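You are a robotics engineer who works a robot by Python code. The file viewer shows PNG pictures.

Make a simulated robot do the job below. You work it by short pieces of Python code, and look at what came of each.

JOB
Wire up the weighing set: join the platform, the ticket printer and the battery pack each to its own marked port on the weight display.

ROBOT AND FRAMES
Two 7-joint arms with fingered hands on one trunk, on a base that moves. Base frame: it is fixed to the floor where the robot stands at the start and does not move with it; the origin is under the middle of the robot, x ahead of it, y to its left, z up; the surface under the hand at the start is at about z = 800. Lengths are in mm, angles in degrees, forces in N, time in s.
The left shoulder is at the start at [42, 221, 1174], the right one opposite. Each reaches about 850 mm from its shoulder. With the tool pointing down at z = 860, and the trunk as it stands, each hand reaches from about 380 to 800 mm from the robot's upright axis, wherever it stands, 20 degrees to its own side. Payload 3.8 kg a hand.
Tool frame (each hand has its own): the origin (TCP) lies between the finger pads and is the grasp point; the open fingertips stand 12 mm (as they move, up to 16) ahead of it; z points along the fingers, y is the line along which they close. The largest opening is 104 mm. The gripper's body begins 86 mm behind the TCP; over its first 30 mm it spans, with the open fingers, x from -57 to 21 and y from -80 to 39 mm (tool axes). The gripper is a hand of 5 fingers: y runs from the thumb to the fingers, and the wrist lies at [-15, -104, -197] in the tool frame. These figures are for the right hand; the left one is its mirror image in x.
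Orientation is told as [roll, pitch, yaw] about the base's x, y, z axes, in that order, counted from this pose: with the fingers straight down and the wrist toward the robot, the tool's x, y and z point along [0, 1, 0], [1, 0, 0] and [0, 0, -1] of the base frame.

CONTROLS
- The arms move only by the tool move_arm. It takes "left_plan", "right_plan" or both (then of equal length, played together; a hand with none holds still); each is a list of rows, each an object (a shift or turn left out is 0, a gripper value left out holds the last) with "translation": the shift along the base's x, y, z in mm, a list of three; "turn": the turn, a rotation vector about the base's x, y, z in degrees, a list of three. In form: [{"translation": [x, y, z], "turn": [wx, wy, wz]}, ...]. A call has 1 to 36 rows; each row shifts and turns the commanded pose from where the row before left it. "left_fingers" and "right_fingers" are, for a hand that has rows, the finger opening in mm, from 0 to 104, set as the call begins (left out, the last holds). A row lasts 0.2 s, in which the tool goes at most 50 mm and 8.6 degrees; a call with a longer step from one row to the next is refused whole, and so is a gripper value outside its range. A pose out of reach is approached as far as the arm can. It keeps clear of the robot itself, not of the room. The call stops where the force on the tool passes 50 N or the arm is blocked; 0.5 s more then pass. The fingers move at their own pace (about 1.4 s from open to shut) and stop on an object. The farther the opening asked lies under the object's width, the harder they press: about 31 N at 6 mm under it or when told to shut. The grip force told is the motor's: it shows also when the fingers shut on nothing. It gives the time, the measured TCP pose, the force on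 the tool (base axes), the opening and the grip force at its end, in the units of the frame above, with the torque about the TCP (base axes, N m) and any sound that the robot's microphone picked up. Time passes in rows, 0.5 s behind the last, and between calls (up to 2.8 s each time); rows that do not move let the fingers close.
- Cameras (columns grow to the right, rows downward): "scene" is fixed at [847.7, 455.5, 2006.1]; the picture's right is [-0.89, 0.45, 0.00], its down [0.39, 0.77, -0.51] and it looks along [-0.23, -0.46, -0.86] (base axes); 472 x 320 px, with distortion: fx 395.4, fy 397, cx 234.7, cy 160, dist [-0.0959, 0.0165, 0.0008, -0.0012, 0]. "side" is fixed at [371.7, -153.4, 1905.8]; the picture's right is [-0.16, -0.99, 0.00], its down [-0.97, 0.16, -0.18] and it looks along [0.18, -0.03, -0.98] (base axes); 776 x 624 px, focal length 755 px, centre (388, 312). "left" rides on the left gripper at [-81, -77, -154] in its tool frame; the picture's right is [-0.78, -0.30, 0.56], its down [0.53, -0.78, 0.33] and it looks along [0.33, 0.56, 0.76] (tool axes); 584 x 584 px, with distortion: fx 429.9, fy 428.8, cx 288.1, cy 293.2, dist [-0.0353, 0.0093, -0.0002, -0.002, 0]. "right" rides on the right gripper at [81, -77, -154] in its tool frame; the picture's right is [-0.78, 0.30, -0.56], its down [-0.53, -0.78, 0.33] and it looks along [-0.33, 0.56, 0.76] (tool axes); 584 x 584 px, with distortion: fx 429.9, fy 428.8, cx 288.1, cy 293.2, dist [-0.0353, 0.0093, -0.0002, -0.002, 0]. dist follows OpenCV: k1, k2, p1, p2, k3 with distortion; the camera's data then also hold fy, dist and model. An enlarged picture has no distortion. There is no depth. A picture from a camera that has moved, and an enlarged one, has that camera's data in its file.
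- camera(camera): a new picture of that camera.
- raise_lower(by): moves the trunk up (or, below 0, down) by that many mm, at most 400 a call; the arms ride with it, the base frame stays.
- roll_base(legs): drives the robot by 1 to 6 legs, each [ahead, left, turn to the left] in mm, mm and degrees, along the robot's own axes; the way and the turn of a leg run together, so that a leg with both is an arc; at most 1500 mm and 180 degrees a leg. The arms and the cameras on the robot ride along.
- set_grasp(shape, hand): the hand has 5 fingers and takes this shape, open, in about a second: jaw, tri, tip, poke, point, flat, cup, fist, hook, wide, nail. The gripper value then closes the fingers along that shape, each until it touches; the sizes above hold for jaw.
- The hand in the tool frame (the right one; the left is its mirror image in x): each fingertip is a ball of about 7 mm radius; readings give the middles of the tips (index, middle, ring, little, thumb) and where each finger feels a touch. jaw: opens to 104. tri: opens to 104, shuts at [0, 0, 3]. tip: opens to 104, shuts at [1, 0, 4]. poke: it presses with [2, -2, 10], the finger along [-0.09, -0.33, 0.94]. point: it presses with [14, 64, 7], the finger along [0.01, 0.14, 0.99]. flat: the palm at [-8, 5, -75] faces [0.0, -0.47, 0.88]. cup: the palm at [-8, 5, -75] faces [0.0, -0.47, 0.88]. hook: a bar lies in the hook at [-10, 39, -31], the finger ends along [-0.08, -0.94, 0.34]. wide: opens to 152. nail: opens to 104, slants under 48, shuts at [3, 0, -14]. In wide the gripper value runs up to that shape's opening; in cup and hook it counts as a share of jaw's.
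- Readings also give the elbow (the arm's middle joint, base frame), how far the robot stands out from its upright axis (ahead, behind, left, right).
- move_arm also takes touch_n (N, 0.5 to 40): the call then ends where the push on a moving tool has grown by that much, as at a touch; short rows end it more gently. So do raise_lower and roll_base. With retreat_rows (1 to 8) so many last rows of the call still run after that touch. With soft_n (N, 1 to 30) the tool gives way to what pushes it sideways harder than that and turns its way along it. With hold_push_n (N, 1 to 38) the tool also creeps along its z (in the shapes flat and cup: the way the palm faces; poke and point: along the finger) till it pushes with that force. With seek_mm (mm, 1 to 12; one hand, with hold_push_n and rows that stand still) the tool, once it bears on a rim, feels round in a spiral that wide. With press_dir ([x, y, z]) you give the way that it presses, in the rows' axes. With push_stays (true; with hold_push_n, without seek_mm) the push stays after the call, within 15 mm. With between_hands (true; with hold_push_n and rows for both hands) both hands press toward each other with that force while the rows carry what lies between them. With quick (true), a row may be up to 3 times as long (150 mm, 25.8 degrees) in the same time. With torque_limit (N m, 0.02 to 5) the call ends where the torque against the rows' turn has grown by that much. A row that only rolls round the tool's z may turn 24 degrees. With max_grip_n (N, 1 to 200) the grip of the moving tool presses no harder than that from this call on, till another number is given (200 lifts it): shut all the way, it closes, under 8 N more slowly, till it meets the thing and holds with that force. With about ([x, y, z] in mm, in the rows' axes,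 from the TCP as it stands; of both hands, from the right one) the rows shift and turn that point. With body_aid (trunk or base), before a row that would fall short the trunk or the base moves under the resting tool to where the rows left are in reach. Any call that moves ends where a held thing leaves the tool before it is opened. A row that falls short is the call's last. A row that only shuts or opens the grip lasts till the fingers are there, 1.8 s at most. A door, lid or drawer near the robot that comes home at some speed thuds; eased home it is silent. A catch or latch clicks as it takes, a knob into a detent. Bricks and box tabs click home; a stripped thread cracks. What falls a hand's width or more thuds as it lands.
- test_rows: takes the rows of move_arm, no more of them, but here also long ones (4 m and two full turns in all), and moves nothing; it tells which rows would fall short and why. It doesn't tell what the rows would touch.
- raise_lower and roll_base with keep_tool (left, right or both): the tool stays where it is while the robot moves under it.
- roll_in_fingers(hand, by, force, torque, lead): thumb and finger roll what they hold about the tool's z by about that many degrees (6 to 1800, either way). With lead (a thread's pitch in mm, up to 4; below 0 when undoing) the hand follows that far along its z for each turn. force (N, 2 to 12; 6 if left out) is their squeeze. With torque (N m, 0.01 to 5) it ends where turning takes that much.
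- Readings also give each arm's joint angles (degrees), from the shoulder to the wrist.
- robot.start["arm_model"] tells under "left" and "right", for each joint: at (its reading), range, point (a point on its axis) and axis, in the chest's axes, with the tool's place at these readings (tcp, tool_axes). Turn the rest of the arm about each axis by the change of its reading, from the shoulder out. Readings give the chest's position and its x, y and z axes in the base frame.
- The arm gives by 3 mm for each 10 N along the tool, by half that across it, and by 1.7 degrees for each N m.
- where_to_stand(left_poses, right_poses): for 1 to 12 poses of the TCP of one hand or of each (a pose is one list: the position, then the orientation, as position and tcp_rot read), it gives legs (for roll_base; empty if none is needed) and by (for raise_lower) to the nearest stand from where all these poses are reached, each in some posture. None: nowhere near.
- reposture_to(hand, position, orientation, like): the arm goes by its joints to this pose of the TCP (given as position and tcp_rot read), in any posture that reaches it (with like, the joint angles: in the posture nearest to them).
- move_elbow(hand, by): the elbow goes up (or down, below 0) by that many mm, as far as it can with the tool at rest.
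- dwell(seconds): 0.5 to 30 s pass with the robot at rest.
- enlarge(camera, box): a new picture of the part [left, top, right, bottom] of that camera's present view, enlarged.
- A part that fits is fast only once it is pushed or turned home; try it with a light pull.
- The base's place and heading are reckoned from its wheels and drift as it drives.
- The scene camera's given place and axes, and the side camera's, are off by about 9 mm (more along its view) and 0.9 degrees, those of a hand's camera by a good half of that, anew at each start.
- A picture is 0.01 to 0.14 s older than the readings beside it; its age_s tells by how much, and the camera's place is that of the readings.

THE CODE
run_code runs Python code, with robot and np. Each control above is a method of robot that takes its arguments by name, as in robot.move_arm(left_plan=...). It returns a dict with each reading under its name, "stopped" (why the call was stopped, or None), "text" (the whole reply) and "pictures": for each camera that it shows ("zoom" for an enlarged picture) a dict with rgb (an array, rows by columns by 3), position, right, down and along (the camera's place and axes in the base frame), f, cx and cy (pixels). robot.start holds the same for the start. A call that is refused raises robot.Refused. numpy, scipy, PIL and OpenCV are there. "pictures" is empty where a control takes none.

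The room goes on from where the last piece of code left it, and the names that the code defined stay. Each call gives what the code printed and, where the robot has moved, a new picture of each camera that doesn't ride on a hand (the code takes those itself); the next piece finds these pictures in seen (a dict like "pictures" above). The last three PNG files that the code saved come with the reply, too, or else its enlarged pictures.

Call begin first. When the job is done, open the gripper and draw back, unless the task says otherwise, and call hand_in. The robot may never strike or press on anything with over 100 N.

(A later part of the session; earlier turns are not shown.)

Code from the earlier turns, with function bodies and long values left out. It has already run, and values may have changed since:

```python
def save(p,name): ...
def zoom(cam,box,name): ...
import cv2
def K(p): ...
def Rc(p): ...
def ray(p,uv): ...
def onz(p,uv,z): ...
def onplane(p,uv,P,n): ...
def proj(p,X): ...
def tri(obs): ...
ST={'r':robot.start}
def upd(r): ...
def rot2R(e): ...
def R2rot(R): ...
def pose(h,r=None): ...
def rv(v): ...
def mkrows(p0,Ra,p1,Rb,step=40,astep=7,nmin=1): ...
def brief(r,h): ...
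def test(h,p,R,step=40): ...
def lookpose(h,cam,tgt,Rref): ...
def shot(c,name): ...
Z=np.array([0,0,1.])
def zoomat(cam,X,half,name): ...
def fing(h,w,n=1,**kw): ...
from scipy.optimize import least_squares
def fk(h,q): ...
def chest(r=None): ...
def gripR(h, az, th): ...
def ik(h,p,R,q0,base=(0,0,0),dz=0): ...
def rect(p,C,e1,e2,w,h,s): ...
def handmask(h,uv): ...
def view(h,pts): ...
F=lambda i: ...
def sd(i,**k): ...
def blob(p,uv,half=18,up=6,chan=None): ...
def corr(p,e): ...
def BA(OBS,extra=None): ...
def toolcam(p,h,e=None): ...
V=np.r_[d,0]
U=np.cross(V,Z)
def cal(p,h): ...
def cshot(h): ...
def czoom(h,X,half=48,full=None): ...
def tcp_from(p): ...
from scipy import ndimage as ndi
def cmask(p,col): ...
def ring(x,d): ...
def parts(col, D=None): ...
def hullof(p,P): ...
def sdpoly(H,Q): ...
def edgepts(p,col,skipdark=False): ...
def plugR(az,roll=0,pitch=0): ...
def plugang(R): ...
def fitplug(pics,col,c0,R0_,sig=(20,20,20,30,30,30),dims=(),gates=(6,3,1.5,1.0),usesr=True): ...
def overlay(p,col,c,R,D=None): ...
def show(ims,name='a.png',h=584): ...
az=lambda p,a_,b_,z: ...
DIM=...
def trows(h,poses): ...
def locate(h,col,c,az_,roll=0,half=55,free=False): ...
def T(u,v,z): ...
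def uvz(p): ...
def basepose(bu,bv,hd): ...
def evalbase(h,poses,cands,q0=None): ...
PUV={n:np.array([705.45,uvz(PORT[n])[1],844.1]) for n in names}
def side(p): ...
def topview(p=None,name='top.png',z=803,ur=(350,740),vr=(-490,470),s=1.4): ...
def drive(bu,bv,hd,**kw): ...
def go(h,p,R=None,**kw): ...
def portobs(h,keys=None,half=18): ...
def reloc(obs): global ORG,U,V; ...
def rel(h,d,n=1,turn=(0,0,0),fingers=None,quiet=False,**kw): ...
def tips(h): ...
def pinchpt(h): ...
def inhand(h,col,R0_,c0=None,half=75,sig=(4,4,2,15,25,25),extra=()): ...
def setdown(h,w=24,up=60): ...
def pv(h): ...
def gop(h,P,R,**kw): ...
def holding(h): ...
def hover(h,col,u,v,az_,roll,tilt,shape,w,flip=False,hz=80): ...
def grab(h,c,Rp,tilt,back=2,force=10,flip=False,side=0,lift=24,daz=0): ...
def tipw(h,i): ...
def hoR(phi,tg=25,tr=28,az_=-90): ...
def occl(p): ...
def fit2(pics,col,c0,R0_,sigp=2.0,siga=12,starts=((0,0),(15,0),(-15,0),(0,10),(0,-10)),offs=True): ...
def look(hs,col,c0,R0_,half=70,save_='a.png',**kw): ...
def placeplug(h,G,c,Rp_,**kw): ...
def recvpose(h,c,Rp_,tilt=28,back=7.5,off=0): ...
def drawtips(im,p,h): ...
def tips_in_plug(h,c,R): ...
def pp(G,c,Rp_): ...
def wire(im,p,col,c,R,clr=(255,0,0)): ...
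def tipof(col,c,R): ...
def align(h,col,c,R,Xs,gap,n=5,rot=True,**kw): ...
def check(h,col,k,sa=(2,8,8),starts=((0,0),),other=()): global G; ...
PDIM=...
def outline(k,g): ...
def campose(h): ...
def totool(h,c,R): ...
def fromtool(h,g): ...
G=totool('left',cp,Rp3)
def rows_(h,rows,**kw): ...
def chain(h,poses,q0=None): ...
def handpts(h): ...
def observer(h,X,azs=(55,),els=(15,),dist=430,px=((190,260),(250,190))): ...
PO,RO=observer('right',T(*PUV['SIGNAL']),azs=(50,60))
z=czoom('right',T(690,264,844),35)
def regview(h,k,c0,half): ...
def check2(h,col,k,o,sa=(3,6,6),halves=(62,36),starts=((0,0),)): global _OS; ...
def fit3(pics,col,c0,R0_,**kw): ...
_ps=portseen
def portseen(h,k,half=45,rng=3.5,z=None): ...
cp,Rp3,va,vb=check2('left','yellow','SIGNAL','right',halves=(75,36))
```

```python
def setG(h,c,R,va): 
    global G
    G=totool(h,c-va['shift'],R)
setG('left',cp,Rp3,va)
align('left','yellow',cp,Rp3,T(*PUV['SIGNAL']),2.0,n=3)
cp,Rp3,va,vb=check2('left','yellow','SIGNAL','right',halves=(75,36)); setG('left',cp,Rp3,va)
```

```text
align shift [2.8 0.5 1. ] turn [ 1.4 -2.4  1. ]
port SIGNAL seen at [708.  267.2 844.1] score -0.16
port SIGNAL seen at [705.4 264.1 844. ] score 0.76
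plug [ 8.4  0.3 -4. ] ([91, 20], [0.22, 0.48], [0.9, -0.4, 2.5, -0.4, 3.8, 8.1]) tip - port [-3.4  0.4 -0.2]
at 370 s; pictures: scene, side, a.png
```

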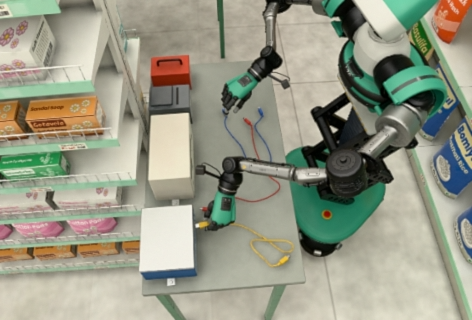

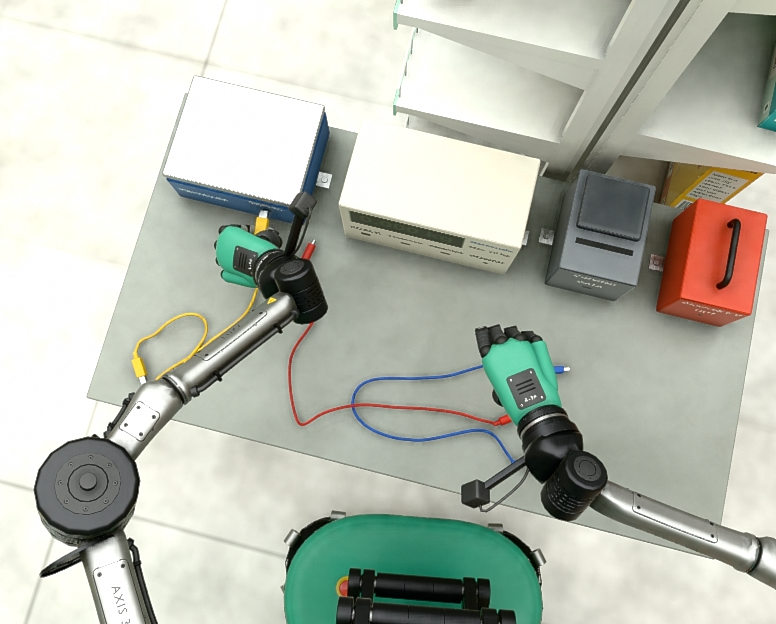

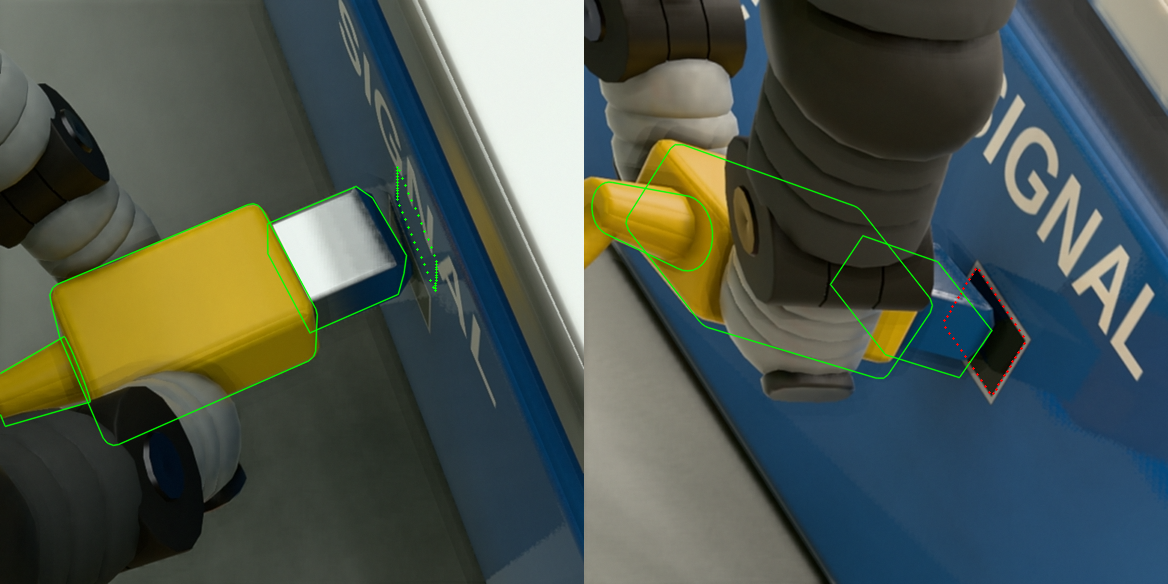

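```python
brief(ST['r'],'left'); tips('left')
rel('left',-4*U,n=3); r=rel('left',[0,0,0],n=3,fingers=0,max_grip_n=30); upd(robot.dwell(seconds=0.7)); tips('left')
cp,Rp3,va,vb=check2('left','yellow','SIGNAL','right',halves=(75,36),sa=(4,10,10),starts=((0,0),(-6,0),(0,-6))); setG('left',cp,Rp3,va)
```

```text
left t 369.6 pos [719.7, -11.9, 848.0] rot [-27.8, -1.5, 69.9] F [-0.1, -0.1, 0.0] T [0.0, 0.0, 0.0] w 8.4 g 20.4 J [93.0, 34.3, -112.5, 75.0, 45.3, -75.0, 149.7] stop: None
   left_touch [[-2.0, 6.2, 4.2], None, None, None, [-2.1, -11.5, 3.3]]
tips tool [[-1.2, 10.2, 3.3], [-1.7, -16.1, 2.9]] world [670.9 275.8 845.9] [672.3 249.6 845.8]
left t 370.5 pos [717.6, -9.2, 847.4] rot [-27.8, -1.5, 69.9] F [-0.9, -0.3, -0.8] T [-0.02, 0.01, 0.04] w 8.6 g 19.9 J [93.0, 34.9, -112.6, 76.1, 45.0, -75.4, 150.3] stop: None
   left_touch [[-0.5, 6.6, 3.9], None, None, None, [-0.9, -11.1, 2.7]]
left t 371.2 pos [717.6, -9.2, 847.5] rot [-27.8, -1.5, 69.9] F [0.4, 0.6, 0.4] T [0.0, 0.0, 0.04] w 7.1 g 29.9 J [93.0, 34.9, -112.6, 76.1, 45.0, -75.3, 150.3] stop: None
   left_touch [[0.0, 6.2, 4.0], None, None, None, [2.9, -11.1, 1.4]]
tips tool [[-0.9, 9.8, 3.7], [4.7, -15.5, 2.0]] world [667.9 277.  844.9] [663.3 251.5 843.1]
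port SIGNAL seen at [702.8 267.5 844.1] score -0.1
port SIGNAL seen at [705.4 264.1 844. ] score 1.05
plug [-13.8   9.1   5.1] ([67, 17], [0.18, 0.39], [-2.4, -1.5, 0.2, 8.6, -10.7, -21.5]) tip - port [ -5.3 -13.3   3.3]
at 372 s; pictures: scene, side, a.png
```

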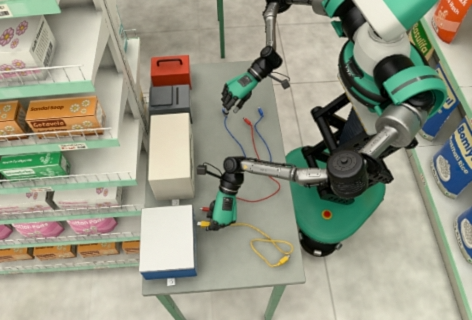

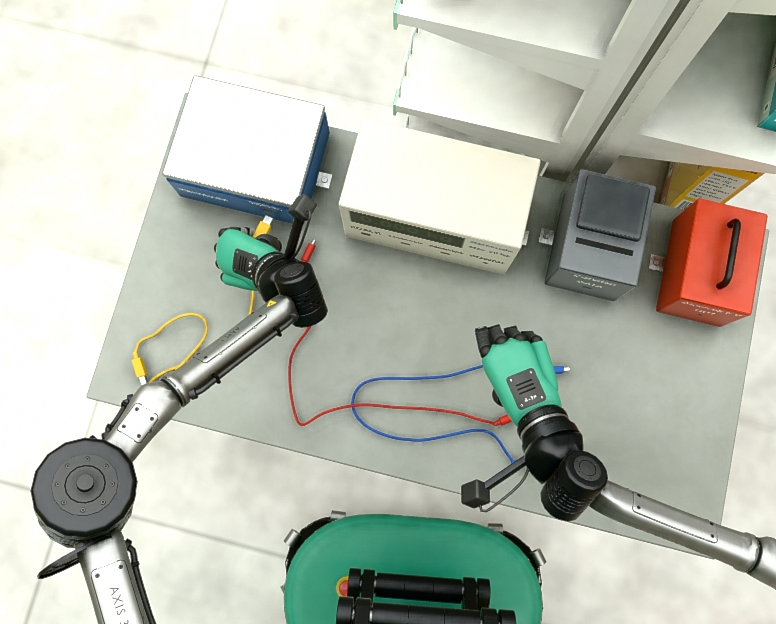

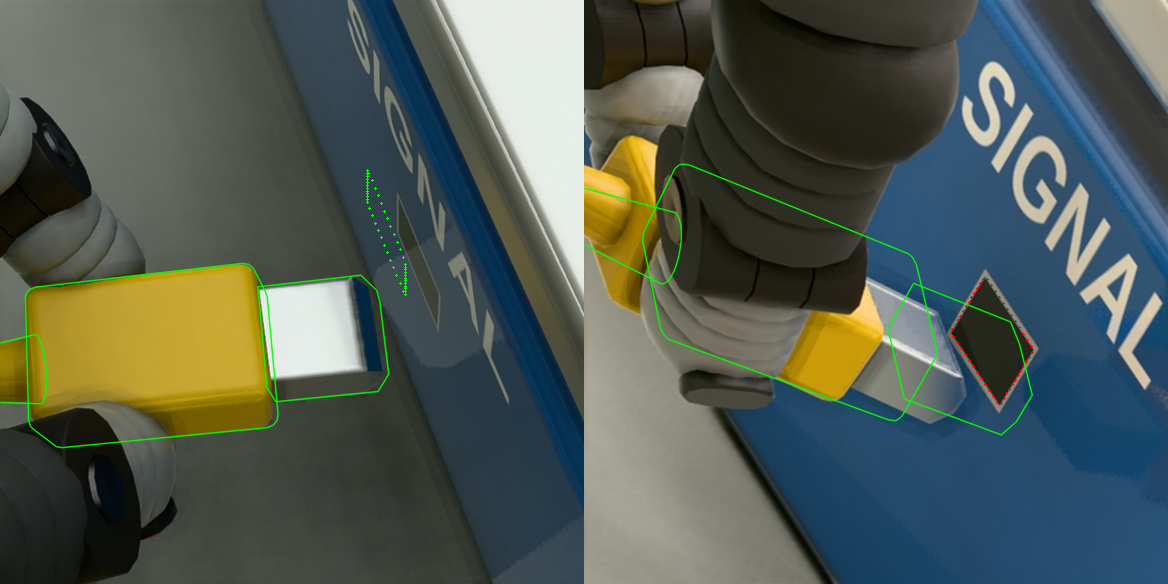

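```python
def portgraze(h,k,half,rng,z):
    X=T(*PUV[k]); im=np.asarray(z['rgb']).astype(np.float32); L=np.log(im+15); u0=proj(z,X); pxmm=z['f']/np.linalg.norm(X-z['position'])
    n=int(12*pxmm); S=4; d=PDIM[k]
    P=outline(k,0) if len(d)==1 else np.array([a*d[0]/2*V+b_*d[1]/2*Z for a,b_ in((1,1),(1,-1),(-1,-1),(-1,1))])
    M=np.zeros((2*n+1,2*n+1),np.uint8); cv2.fillPoly(M,[np.round((proj(z,X+P)-u0+n)*8).astype(np.int32)],1,cv2.LINE_8,3)
    di=ndi.distance_transform_edt(M); do=ndi.distance_transform_edt(1-M)
    Ki=(di>1.2).astype(np.float32); Ko=((do>0.8)&(do<4)).astype(np.float32); Ki/=Ki.sum(); Ko/=Ko.sum()
    f=lambda A,Kk:cv2.filter2D(A,-1,Kk,borderType=cv2.BORDER_REPLICATE)
    mi,mo=f(L,Ki),f(L,Ko); vi=np.maximum(f(L*L,Ki)-mi**2,0).sum(2)
    sc=np.linalg.norm(mo-mi,axis=2)*((mo-mi).sum(2)>-0.1)/(np.sqrt(vi)+0.05)*np.exp(-((mi[...,1]-mi[...,2]-0.2)/0.3)**2-((mi[...,0]-mi[...,1])/0.25)**2)
    YY,XX=np.mgrid[:sc.shape[0],:sc.shape[1]]; sc[np.hypot(XX-u0[0],YY-u0[1])>rng*pxmm]=0
    iy,ix=np.unravel_index(sc.argmax(),sc.shape); w=(sc>0.9*sc.max())&(np.hypot(XX-ix,YY-iy)<8); uv=np.array([XX[w].mean(),YY[w].mean()])
    Xs=onz(z,uv,844.1); o=im.astype(np.uint8).copy()
    for u in proj(z,Xs+outline(k,0)): cv2.circle(o,(int(round(u[0])),int(round(u[1]))),1,(255,0,0),-1)
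    print('port',k,'seen at',uvz(Xs),'score',round(float(sc.max()),2)); return Xs,o
_ps=portgraze
rel('left',-3*U,n=2,quiet=True)
r=rel('left',[0,0,0],n=5,fingers=0,max_grip_n=14); upd(robot.dwell(seconds=1.0)); tips('left')
cp,Rp3,pics,ims=look(['left'],'yellow',*fromtool('left',G),half=62,sigp=np.array([2,2,0.5]),siga=np.array([3,10,15]),starts=((0,0),(-6,0),(0,8),(0,15))); G=totool('left',cp,Rp3)
cp,Rp3,va,vb=check2('left','yellow','SIGNAL','right',halves=(80,38),sa=(4,8,4)); setG('left',cp,Rp3,va)
```

```text
left t 374.1 pos [714.7, -9.3, 846.9] rot [-27.8, -1.5, 69.9] F [-0.3, 1.5, 0.0] T [0.01, 0.0, 0.0] w 8.6 g 13.9 J [93.1, 35.5, -112.6, 77.2, 44.8, -75.7, 150.6] stop: None
   left_touch [[-4.2, 5.9, 4.6], None, None, None, [-2.5, -11.3, 3.2]]
tips tool [[-3.2, 8.9, 5.0], [2.1, -15.9, 2.5]] world [667.9 275.2 844.2] [663.1 250.2 843.3]
seen [672.3 265.4 847.9] [22.5  0.   7.4] (73, 0.37, [2.7, 3.8, 0.2, -5.1, 0.6, 36.2])
port SIGNAL seen at [705.8 264.8 844.1] score 1.69
port SIGNAL seen at [705.4 264.1 844. ] score 1.05
plug [22.6 -0.9  6.1] ([62, 2], [0.21, 0.31], [1.5, 0.3, -0.6, -0.9, 1.3, 0.0]) tip - port [-7.3 12.   6. ]
at 376 s; pictures: scene, side, a.png
```

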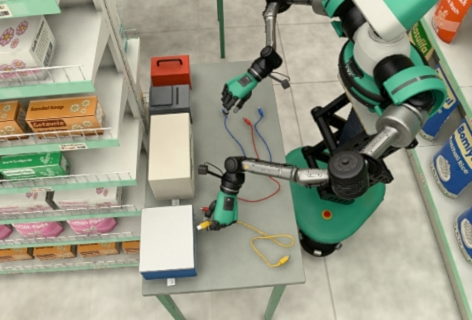

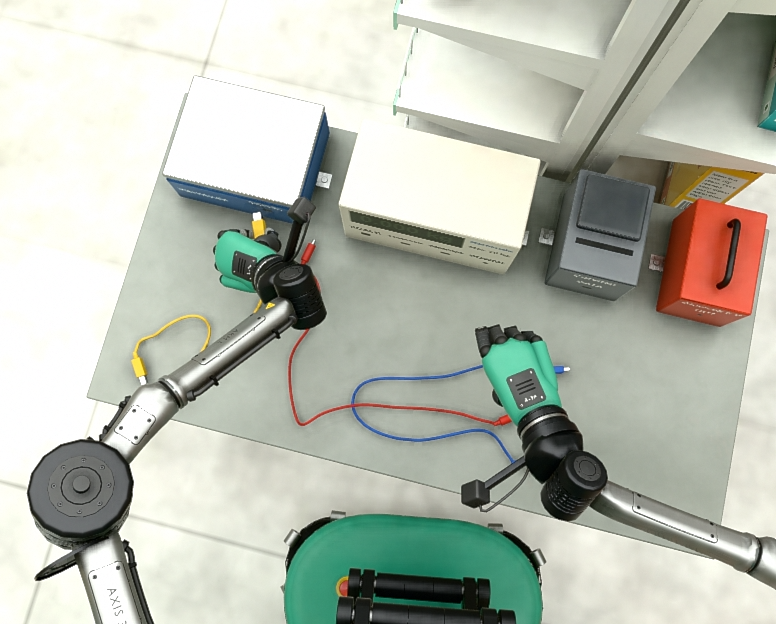

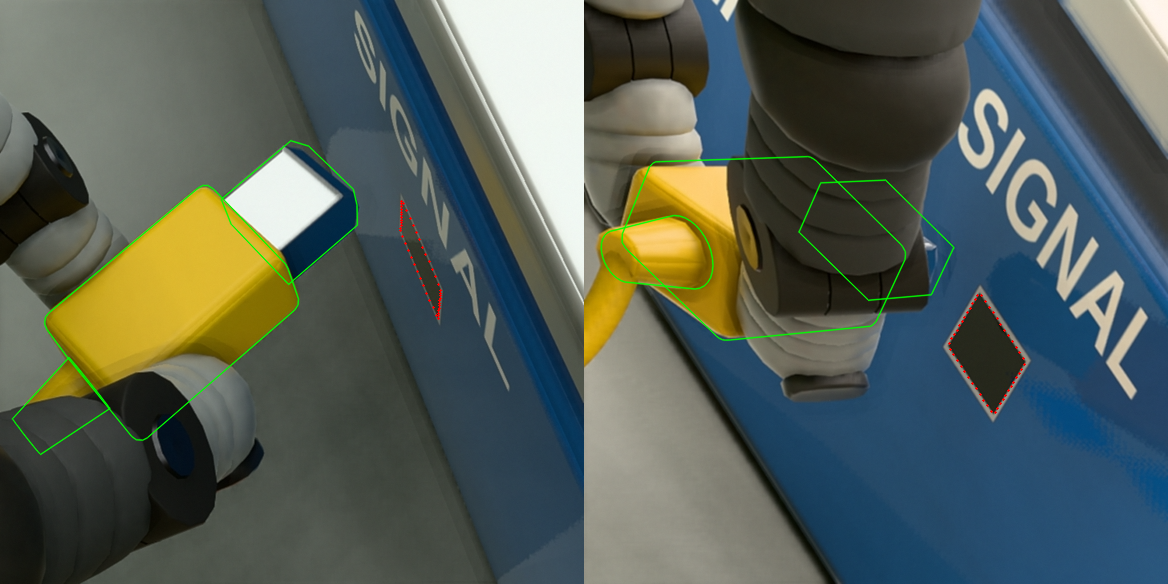

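```python
def quickang(h,col):
    z=robot.enlarge(camera=h,box=[230,310,370,450] if h=='left' else [210,310,350,450])['pictures']['zoom']; m=ndi.binary_opening(cmask(z,col),iterations=12); y,x=np.nonzero(m)
    w,v=np.linalg.eigh(np.cov(x,y)); return round(float(np.degrees(np.arctan(-v[1,1]/v[0,1]))),1),z['rgb']
ims=[]
for i in range(10):
    r=upd(robot.dwell(seconds=0.5)); a_,im=quickang('left','yellow'); ims.append(im)
    print(r['t'],a_,r['left_fingertips'][0],r['left_fingertips'][4],r['left_touch'][0],r['left_touch'][4],r['left_grasp_force'],r['left_grip_width'])
show(ims[::2],h=300)
```

```text
376.3 6.0 [-0.5, 10.6, 3.4] [-5.7, -16.1, 2.8] [-2.2, 6.1, 3.9] [-3.8, -11.0, 2.8] 14.1 8.5
376.8 6.7 [-4.1, 10.0, 4.8] [-1.1, -16.5, 2.1] [-3.4, 6.1, 3.9] [-0.4, -10.5, 2.8] 13.6 10.4
377.3 4.9 [-6.0, 9.5, 4.6] [-1.1, -16.5, 2.1] [-4.6, 5.6, 4.0] [-1.7, -10.8, 3.3] 14.2 10.5
377.9 5.6 [-0.6, 9.9, 4.3] [-3.9, -15.6, 3.4] [-0.4, 6.2, 3.5] [-2.7, -10.6, 3.5] 14.2 9.8
378.4 8.4 [-0.6, 9.9, 4.3] [-2.0, -16.3, 3.3] [-1.6, 5.7, 4.3] [-2.6, -11.2, 2.8] 14.3 9.8
379.0 4.9 [-2.1, 9.5, 5.9] [-2.0, -16.3, 3.3] [-2.7, 5.7, 3.6] [-3.6, -11.3, 2.7] 13.7 9.0
379.6 3.2 [-1.8, 9.8, 4.4] [-2.0, -16.3, 3.3] [-2.1, 5.6, 4.3] [-3.4, -11.3, 2.7] 13.6 9.0
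380.2 4.9 [-1.8, 9.8, 4.4] [-2.0, -16.3, 3.3] [-1.6, 6.9, 4.0] [-2.2, -9.9, 2.8] 13.8 9.0
380.7 12.1 [-1.8, 9.8, 4.4] [-2.0, -16.3, 3.3] [-1.2, 6.3, 4.7] [-1.9, -11.5, 1.9] 14.2 9.2
381.2 6.2 [-1.8, 9.8, 4.4] [-2.0, -16.3, 3.1] [-1.3, 5.7, 3.2] [-0.2, -11.8, 3.2] 14.2 9.2
at 381 s; pictures: scene, side, a.png
```

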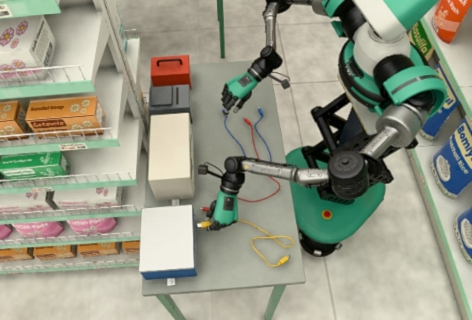

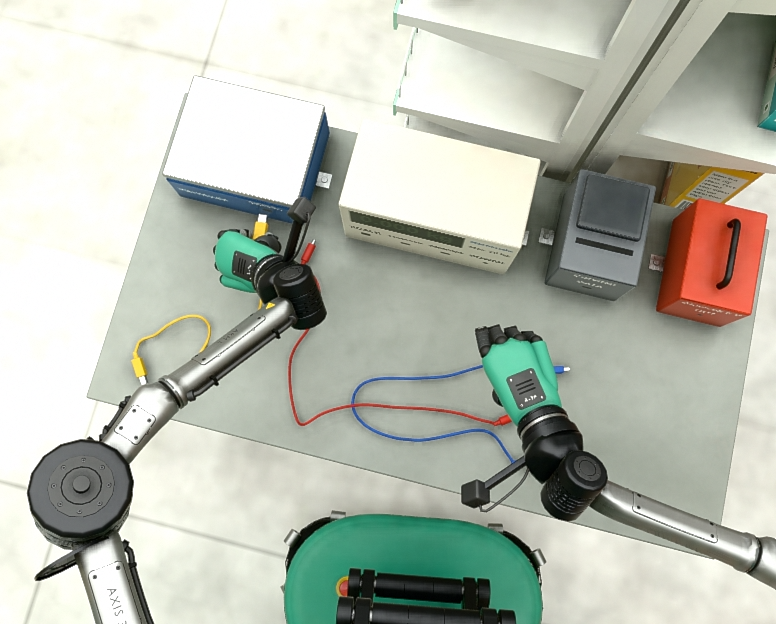

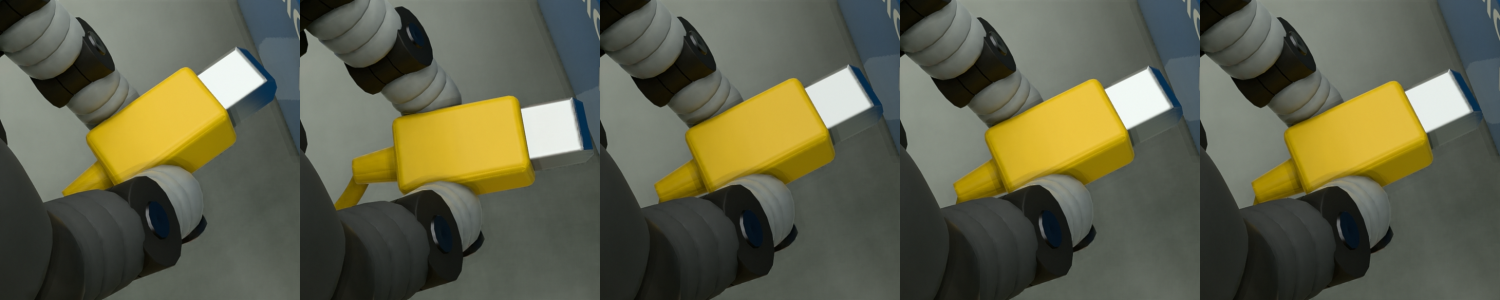

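```python
def own(h,col,**kw):
    global G
    c,R,pics,ims=look([h],col,*fromtool(h,G),half=65,sigp=np.array([2,2,0.5]),siga=np.array([3,10,15]),starts=((0,0),(-6,0),(6,0),(0,12),(0,-12)),**kw); G=totool(h,c,R); return c,R
cp,Rp3=own('left','yellow')
cp,Rp3,va,vb=check2('left','yellow','SIGNAL','right',halves=(80,38),sa=(4,8,4)); setG('left',cp,Rp3,va)
align('left','yellow',cp,Rp3,T(*PUV['SIGNAL']),5.0,n=8); upd(robot.dwell(seconds=1))
cp,Rp3,va,vb=check2('left','yellow','SIGNAL','right',halves=(80,38),sa=(4,6,6)); setG('left',cp,Rp3,va); tips_in_plug('left',cp-va['shift'],Rp3)
```

```text
seen [671.3 264.3 846.9] [6.1 3.  2.1] (79, 0.17, [-3.0, -0.8, -0.3, 2.6, 3.6, -16.6])
port SIGNAL seen at [705.8 264.8 844.1] score 1.54
port SIGNAL seen at [705.4 264.1 844. ] score 1.1
plug [ 5.5 -1.1  3.2] ([65, 32], [0.19, 0.17], [-0.1, 0.8, -1.9, -4.1, -1.1, -0.6]) tip - port [-7.8  3.2  2.1]
align shift [ 2.8 -3.2 -2.1] turn [ 1.1  3.2 -5.2]
port SIGNAL seen at [704.6 263.5 844.1] score 1.27
port SIGNAL seen at [705.4 264.1 844. ] score 0.9
plug [-4.2 -0.2 -0.1] ([66, 48], [0.19, 0.22], [-0.7, -0.3, -0.1, -0.3, 0.4, -4.4]) tip - port [-5.4 -2.3 -1.5]
left tips in plug frame [-4.  12.5  0.7] [ -5.7 -13.1   1.4] mid [-4.9 -0.3  1.1]
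at 385 s; pictures: scene, side, a.png
```

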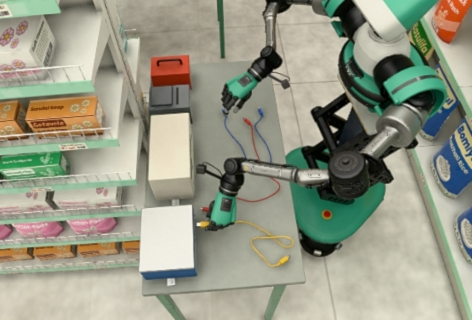

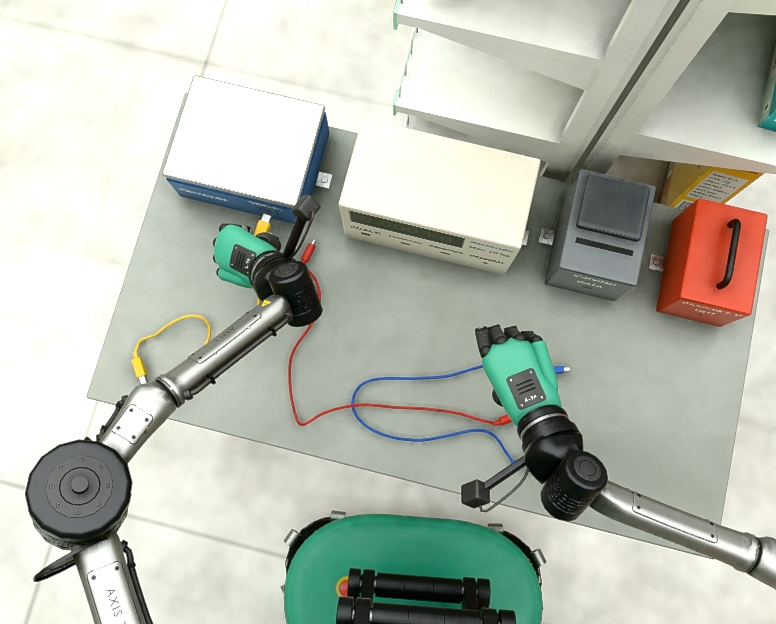

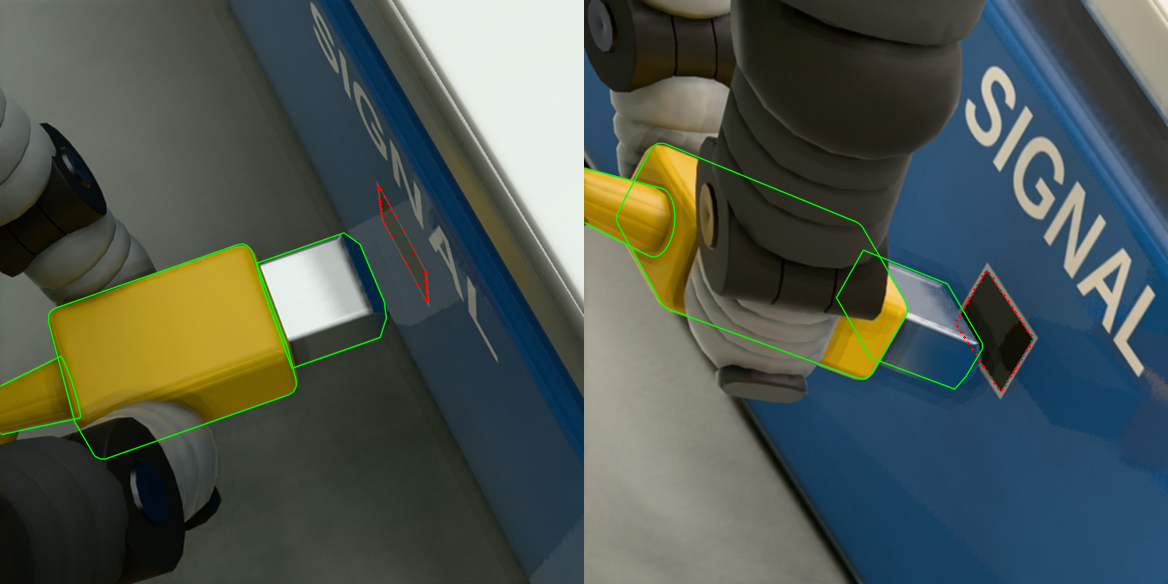

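```python
def servo(h,col,k,o,gap=3.0,tol=(0.65,0.7),n=6,halves=(80,38)):
    global cp,Rp3,va
    for i in range(n):
        cp,Rp3,va,vb=check2(h,col,k,o,halves=halves,sa=(4,6,6)); setG(h,cp,Rp3,va)
        d=tipof(col,cp,Rp3)-T(*PUV[k]); d=np.array([d@U,d@V,d[2]])
        if abs(d[1])<tol[0] and abs(d[2])<tol[1] and d[0]>-gap-2: return d
        if i<n-1: rel(h,(-gap-d[0])*U*0.8-0.8*d[1]*V-0.8*d[2]*Z,n=3,quiet=True); upd(robot.dwell(seconds=0.5))
    return None
d=servo('left','yellow','SIGNAL','right')
if d is not None:
    p0=pose('left')[0]
    r=rows_('left',[U*1.0]*int(-d[0]+14),touch_n=5); print('moved',uvz(pose('left')[0])-uvz(p0))
    show([czoom('left',T(690,264,844),70)['rgb'],czoom('right',T(690,264,844),38)['rgb']],'b.png')
```

```text
port SIGNAL seen at [704.6 263.4 844.1] score 1.22
port SIGNAL seen at [705.4 264.1 844. ] score 0.89
plug [-4.2  0.3 -0.1] ([65, 48], [0.19, 0.22], [0.0, -0.0, -0.0, 0.5, -0.1, -0.0]) tip - port [-5.3 -2.3 -1.5]
port SIGNAL seen at [705.1 265.1 844.1] score 2.09
port SIGNAL seen at [705.4 264.1 844. ] score 0.84
plug [-4.2  0.1 -0.1] ([64, 48], [0.2, 0.21], [-0.0, 0.2, -0.5, -0.3, -0.0, -0.1]) tip - port [-3.9 -0.5 -0.3]
left t 389.2 pos [728.7, -12.5, 847.5] rot [-24.7, -2.6, 64.6] F [-2.1, 2.1, -0.1] T [0.0, -0.02, 0.03] w 8.8 g 14.0 J [92.9, 34.0, -111.9, 73.0, 45.6, -72.6, 142.2] stop: stopped in row 13 (left hand): the force on the tool changed by as much as was asked; the commanded pose now lies on the row's line, as far along as the tool got
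   left_touch [[-1.0, 5.7, 4.2], None, None, None, [0.2, -11.2, 3.0]]
moved [ 9.3  0.3 -0.2]
at 389 s; pictures: scene, side, a.png, b.png
```

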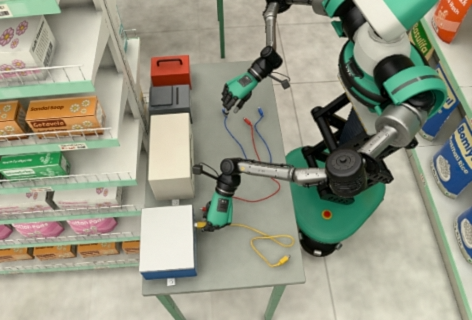

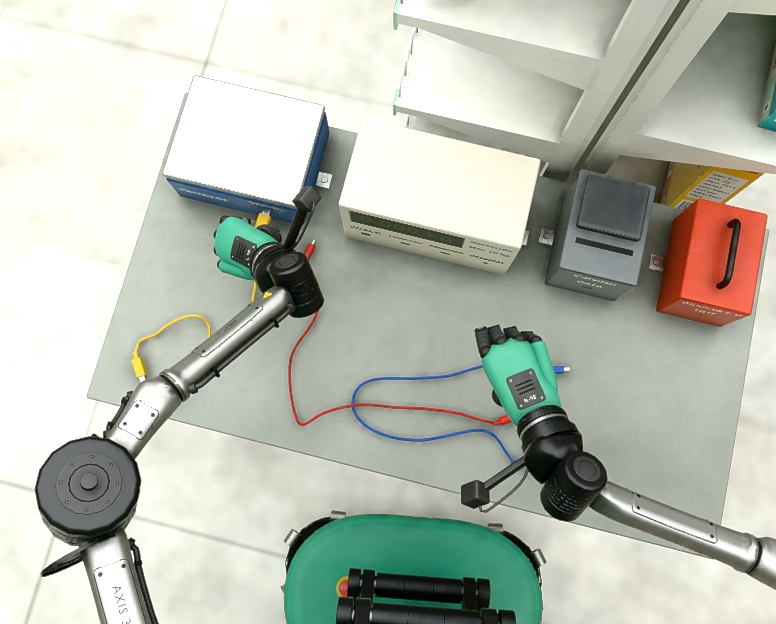

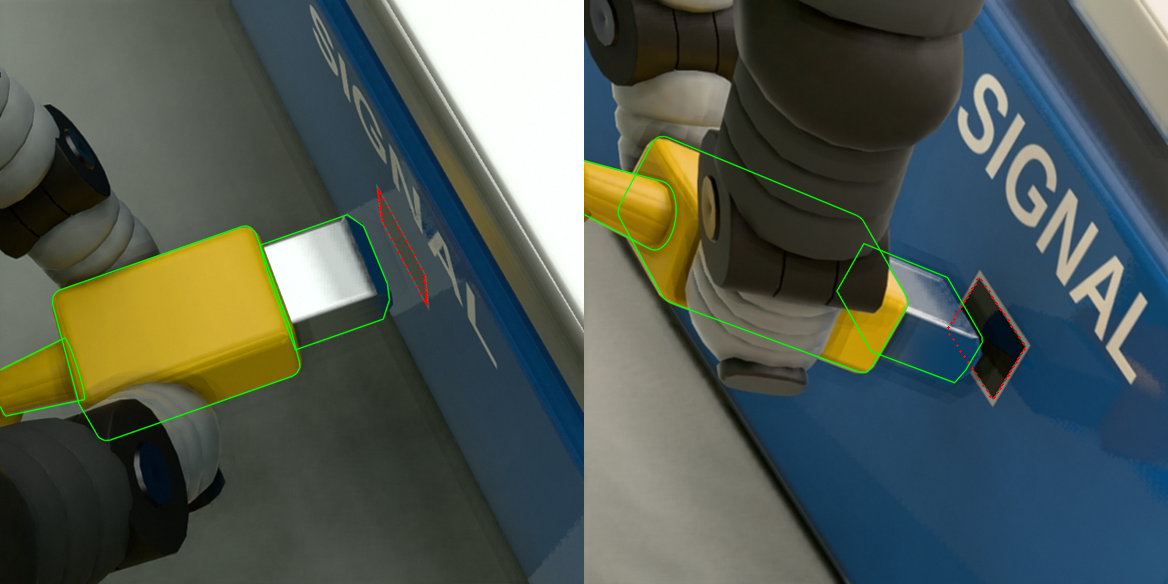

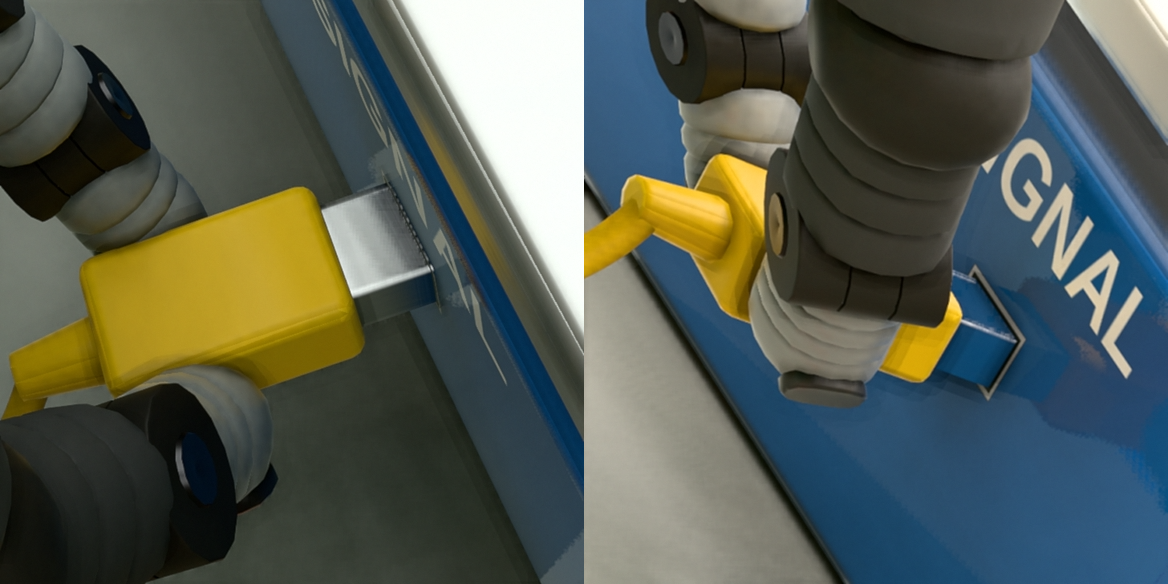

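```python
def both(k,name='b.png',h='left',o='right',halves=(70,38)):
    X=T(*PUV[k])-15*U; show([czoom(h,X,halves[0])['rgb'],czoom(o,X,halves[1])['rgb']],name)
p0=pose('left')[0]
r=rows_('left',[-0.5*V+0.3*U]*3+[U*0.8]*16,touch_n=12); print('moved',uvz(pose('left')[0])-uvz(p0)); print(r['text'][-300:]); print([k for k in r])
both('SIGNAL')
```

```text
left t 393.6 pos [732.5, -14.7, 848.2] rot [-24.2, -2.7, 64.7] F [-6.3, 3.4, -0.9] T [0.03, 0.02, -0.01] w 8.9 g 14.5 J [92.2, 32.6, -111.1, 70.3, 46.3, -72.6, 140.7] stop: stopped in row 19 (left hand): the force on the tool changed by as much as was asked; the commanded pose now lies on the row's line, as far along as the tool got
   left_touch [[-0.9, 5.7, 3.9], None, None, None, [1.0, -10.8, 2.6]]
moved [ 4.4 -0.6  0.7]
8.0]
chest position: [13.0, -140.4, 1177.8]
chest axes: [[0.9683, -0.2234, -0.1119], [0.2248, 0.9744, -0.0003], [0.1091, -0.0248, 0.9937]]
stopped in row 19 (left hand): the force on the tool changed by as much as was asked; the commanded pose now lies on the row's line, as far along as the tool got
['stopped', 'text', 't', 'left_position', 'left_tcp_rot', 'left_contact_force', 'left_ft_torque', 'left_grip_width', 'left_grasp_force', 'left_shape', 'left_fingertips', 'left_touch', 'left_joint angles', 'left_elbow', 'right_position', 'right_tcp_rot', 'right_contact_force', 'right_ft_torque', 'right_grip_width', 'right_grasp_force', 'right_shape', 'right_fingertips', 'right_joint angles', 'right_elbow', "left joints allow a turn about the tool's z of", 'trunk travel left (down, up)', 'robot x, y, heading', 'stands out', 'chest position', 'chest axes', 'stopped in row 19 (left hand)', 'pictures']
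at 394 s; pictures: scene, side, b.png
```

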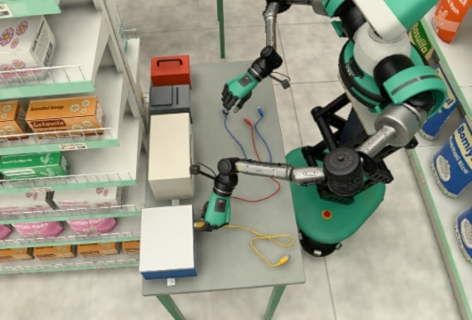

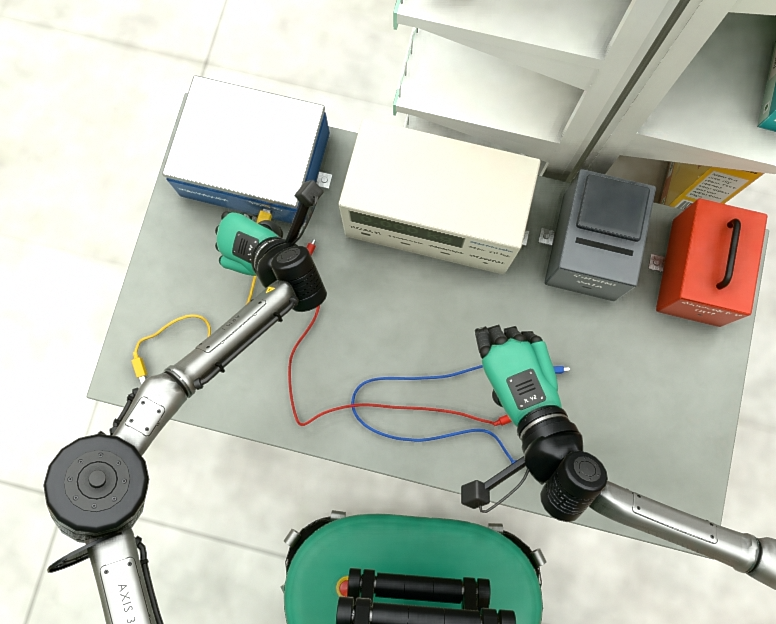

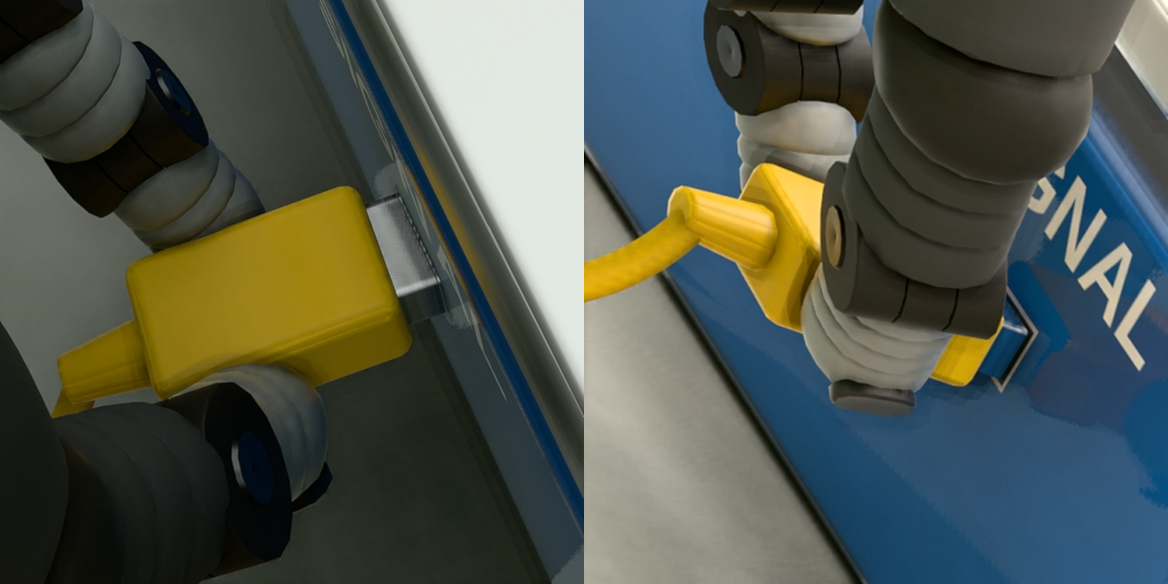

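```python
p0=pose('left')[0]
r=rows_('left',[-0.6*V]*4+[0*V]*2,left_fingers=0,max_grip_n=20)
r=rows_('left',[U*0.8]*16,touch_n=14); print('moved',uvz(pose('left')[0])-uvz(p0)); print(r['text'][-200:])
both('SIGNAL')
```

```text
left t 394.8 pos [731.9, -16.9, 848.7] rot [-24.5, -2.6, 64.7] F [-5.9, 4.5, 0.9] T [0.01, 0.02, 0.01] w 8.1 g 19.9 J [92.3, 32.7, -111.1, 71.0, 45.8, -72.7, 141.1] stop: None
   left_touch [[-1.1, 6.3, 4.4], None, None, None, [0.0, -10.9, 2.6]]
left t 398.3 pos [738.6, -19.5, 848.5] rot [-24.3, -2.8, 64.8] F [-16.3, 6.3, 1.5] T [-0.02, 0.06, 0.11] w 8.1 g 19.8 J [91.5, 30.6, -110.3, 67.0, 46.6, -72.0, 139.4] stop: None
   left_touch [[-0.6, 7.8, 4.3], None, None, None, [2.8, -10.0, 1.8]]
   heard snap
moved [ 7.5 -2.1  0.3]
-141.9, -13.0]
stands out: [697.0, 354.0, 423.0, 498.0]
chest position: [10.0, -139.9, 1178.3]
chest axes: [[0.9686, -0.223, -0.1103], [0.2243, 0.9745, -0.0003], [0.1076, -0.0244, 0.9939]]
heard: snap
at 398 s; pictures: scene, side, b.png
```

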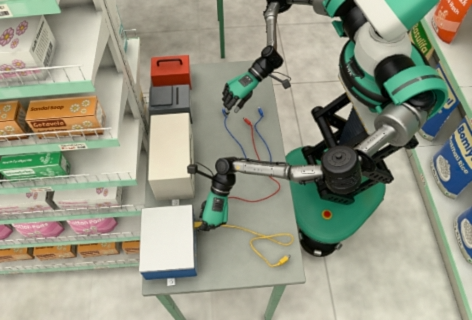

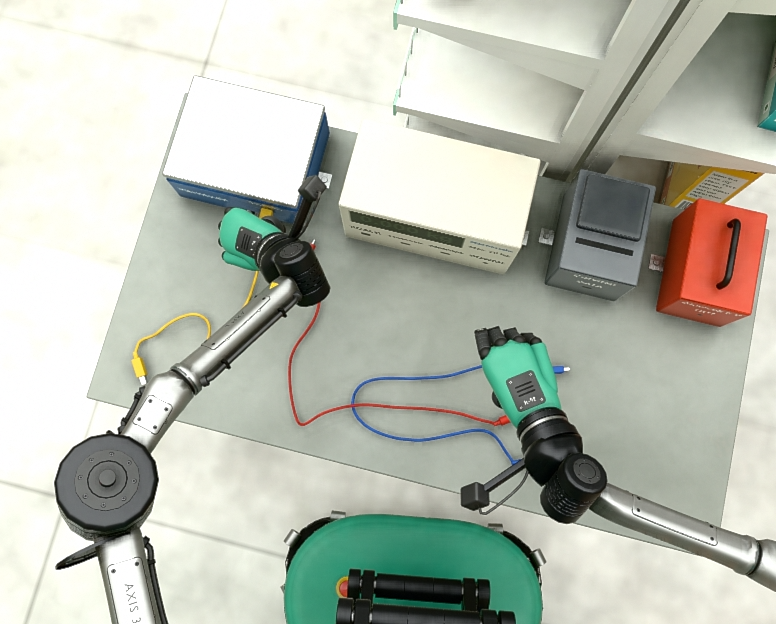

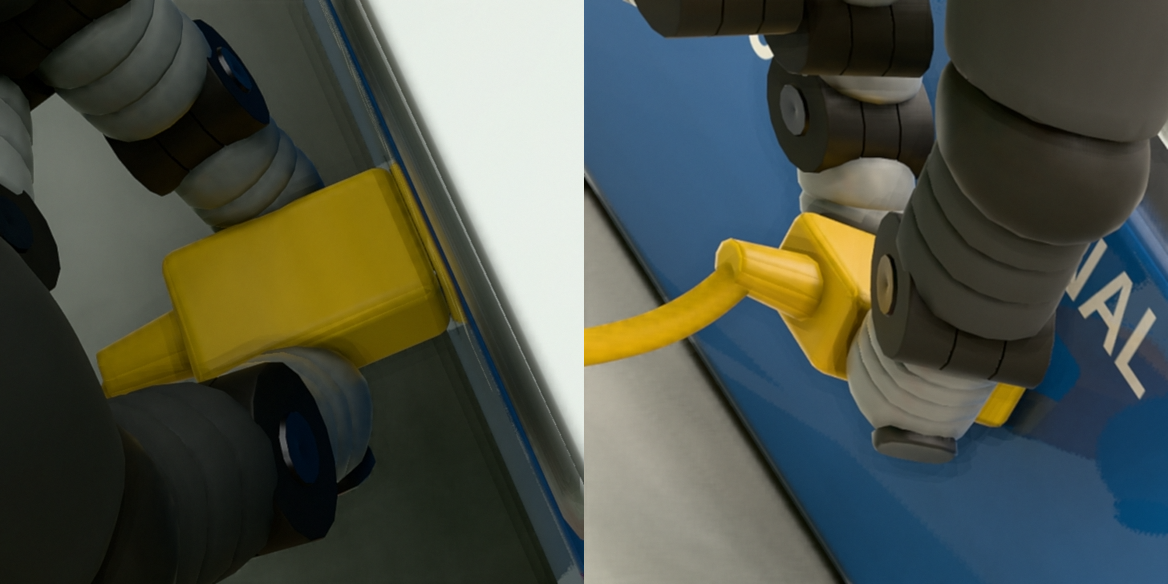

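```python
def fU(h): return float(np.array(ST['r'][h+'_contact_force'])@U)
def release(h,k,w=30):
    for i in range(14):
        f=fU(h)
        if f>2.0: break
        rel(h,-U*(2.0 if f<-6 else 0.8),n=2,quiet=True); upd(robot.dwell(seconds=0.5))
    print('pull',round(fU(h),1),'pinch',uvz(pinchpt(h)),ST['r'].get('heard'))
    rel(h,U*0.8,n=2,quiet=True); r=rel(h,[0,0,0],n=3,fingers=w,quiet=True)
    R=pose(h)[1]; r=rel(h,-R[:,2]*30,n=5,quiet=True); upd(robot.dwell(seconds=0.5))
def seated(h,col,k,half=65):
    c0=T(*PUV[k])-U*DIM[col]['L']/2; z=czoom(h,c0,half); z['tgt']=c0; z['occ']=occl(z)
    c,R,info,_=fit2([z],col,c0,plugR(0,0),sigp=np.array([3,3,.3]),siga=4,starts=((0,0),)); print('seat',uvz(c)-uvz(c0),plugang(R),info[:2]); return overlay(z,col,c,R)
release('left','SIGNAL')
show([seated('left','yellow','SIGNAL'),czoom('right',T(690,264,844),38)['rgb']])
```

```text
pull 3.3 pinch [688.  263.2 845.2] None
seat [-1.4 -0.8  0. ] [-1.   1.2  1. ] (85, 0.17)
at 412 s; pictures: scene, side, a.png
```

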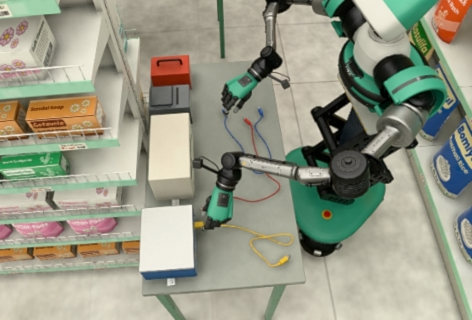

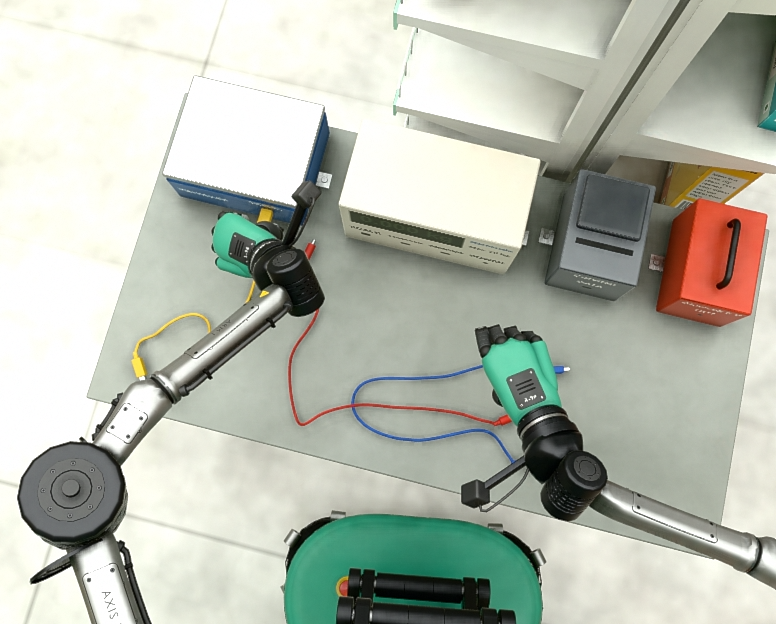

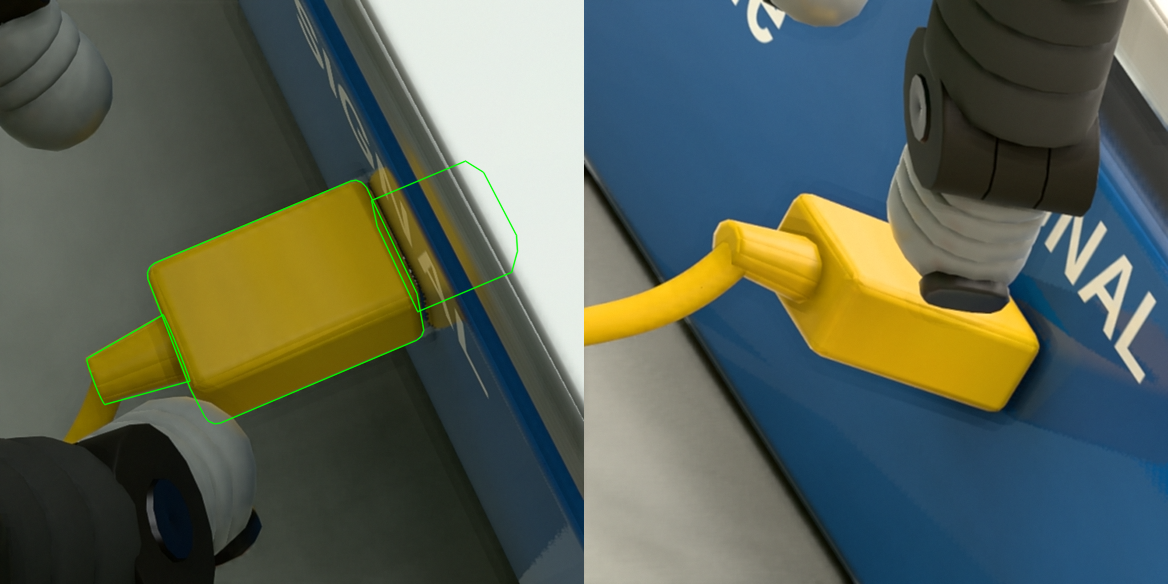

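```python
rel('left',-40*U+50*Z,n=4,quiet=True)
gop('left',T(600,430,950),gripR('left',-50,0),quiet=True)
gop('right',T(520,-380,960),gripR('right',70,10),quiet=True)
topview()
```

```text
at 418 s; pictures: scene, side, top.png
```

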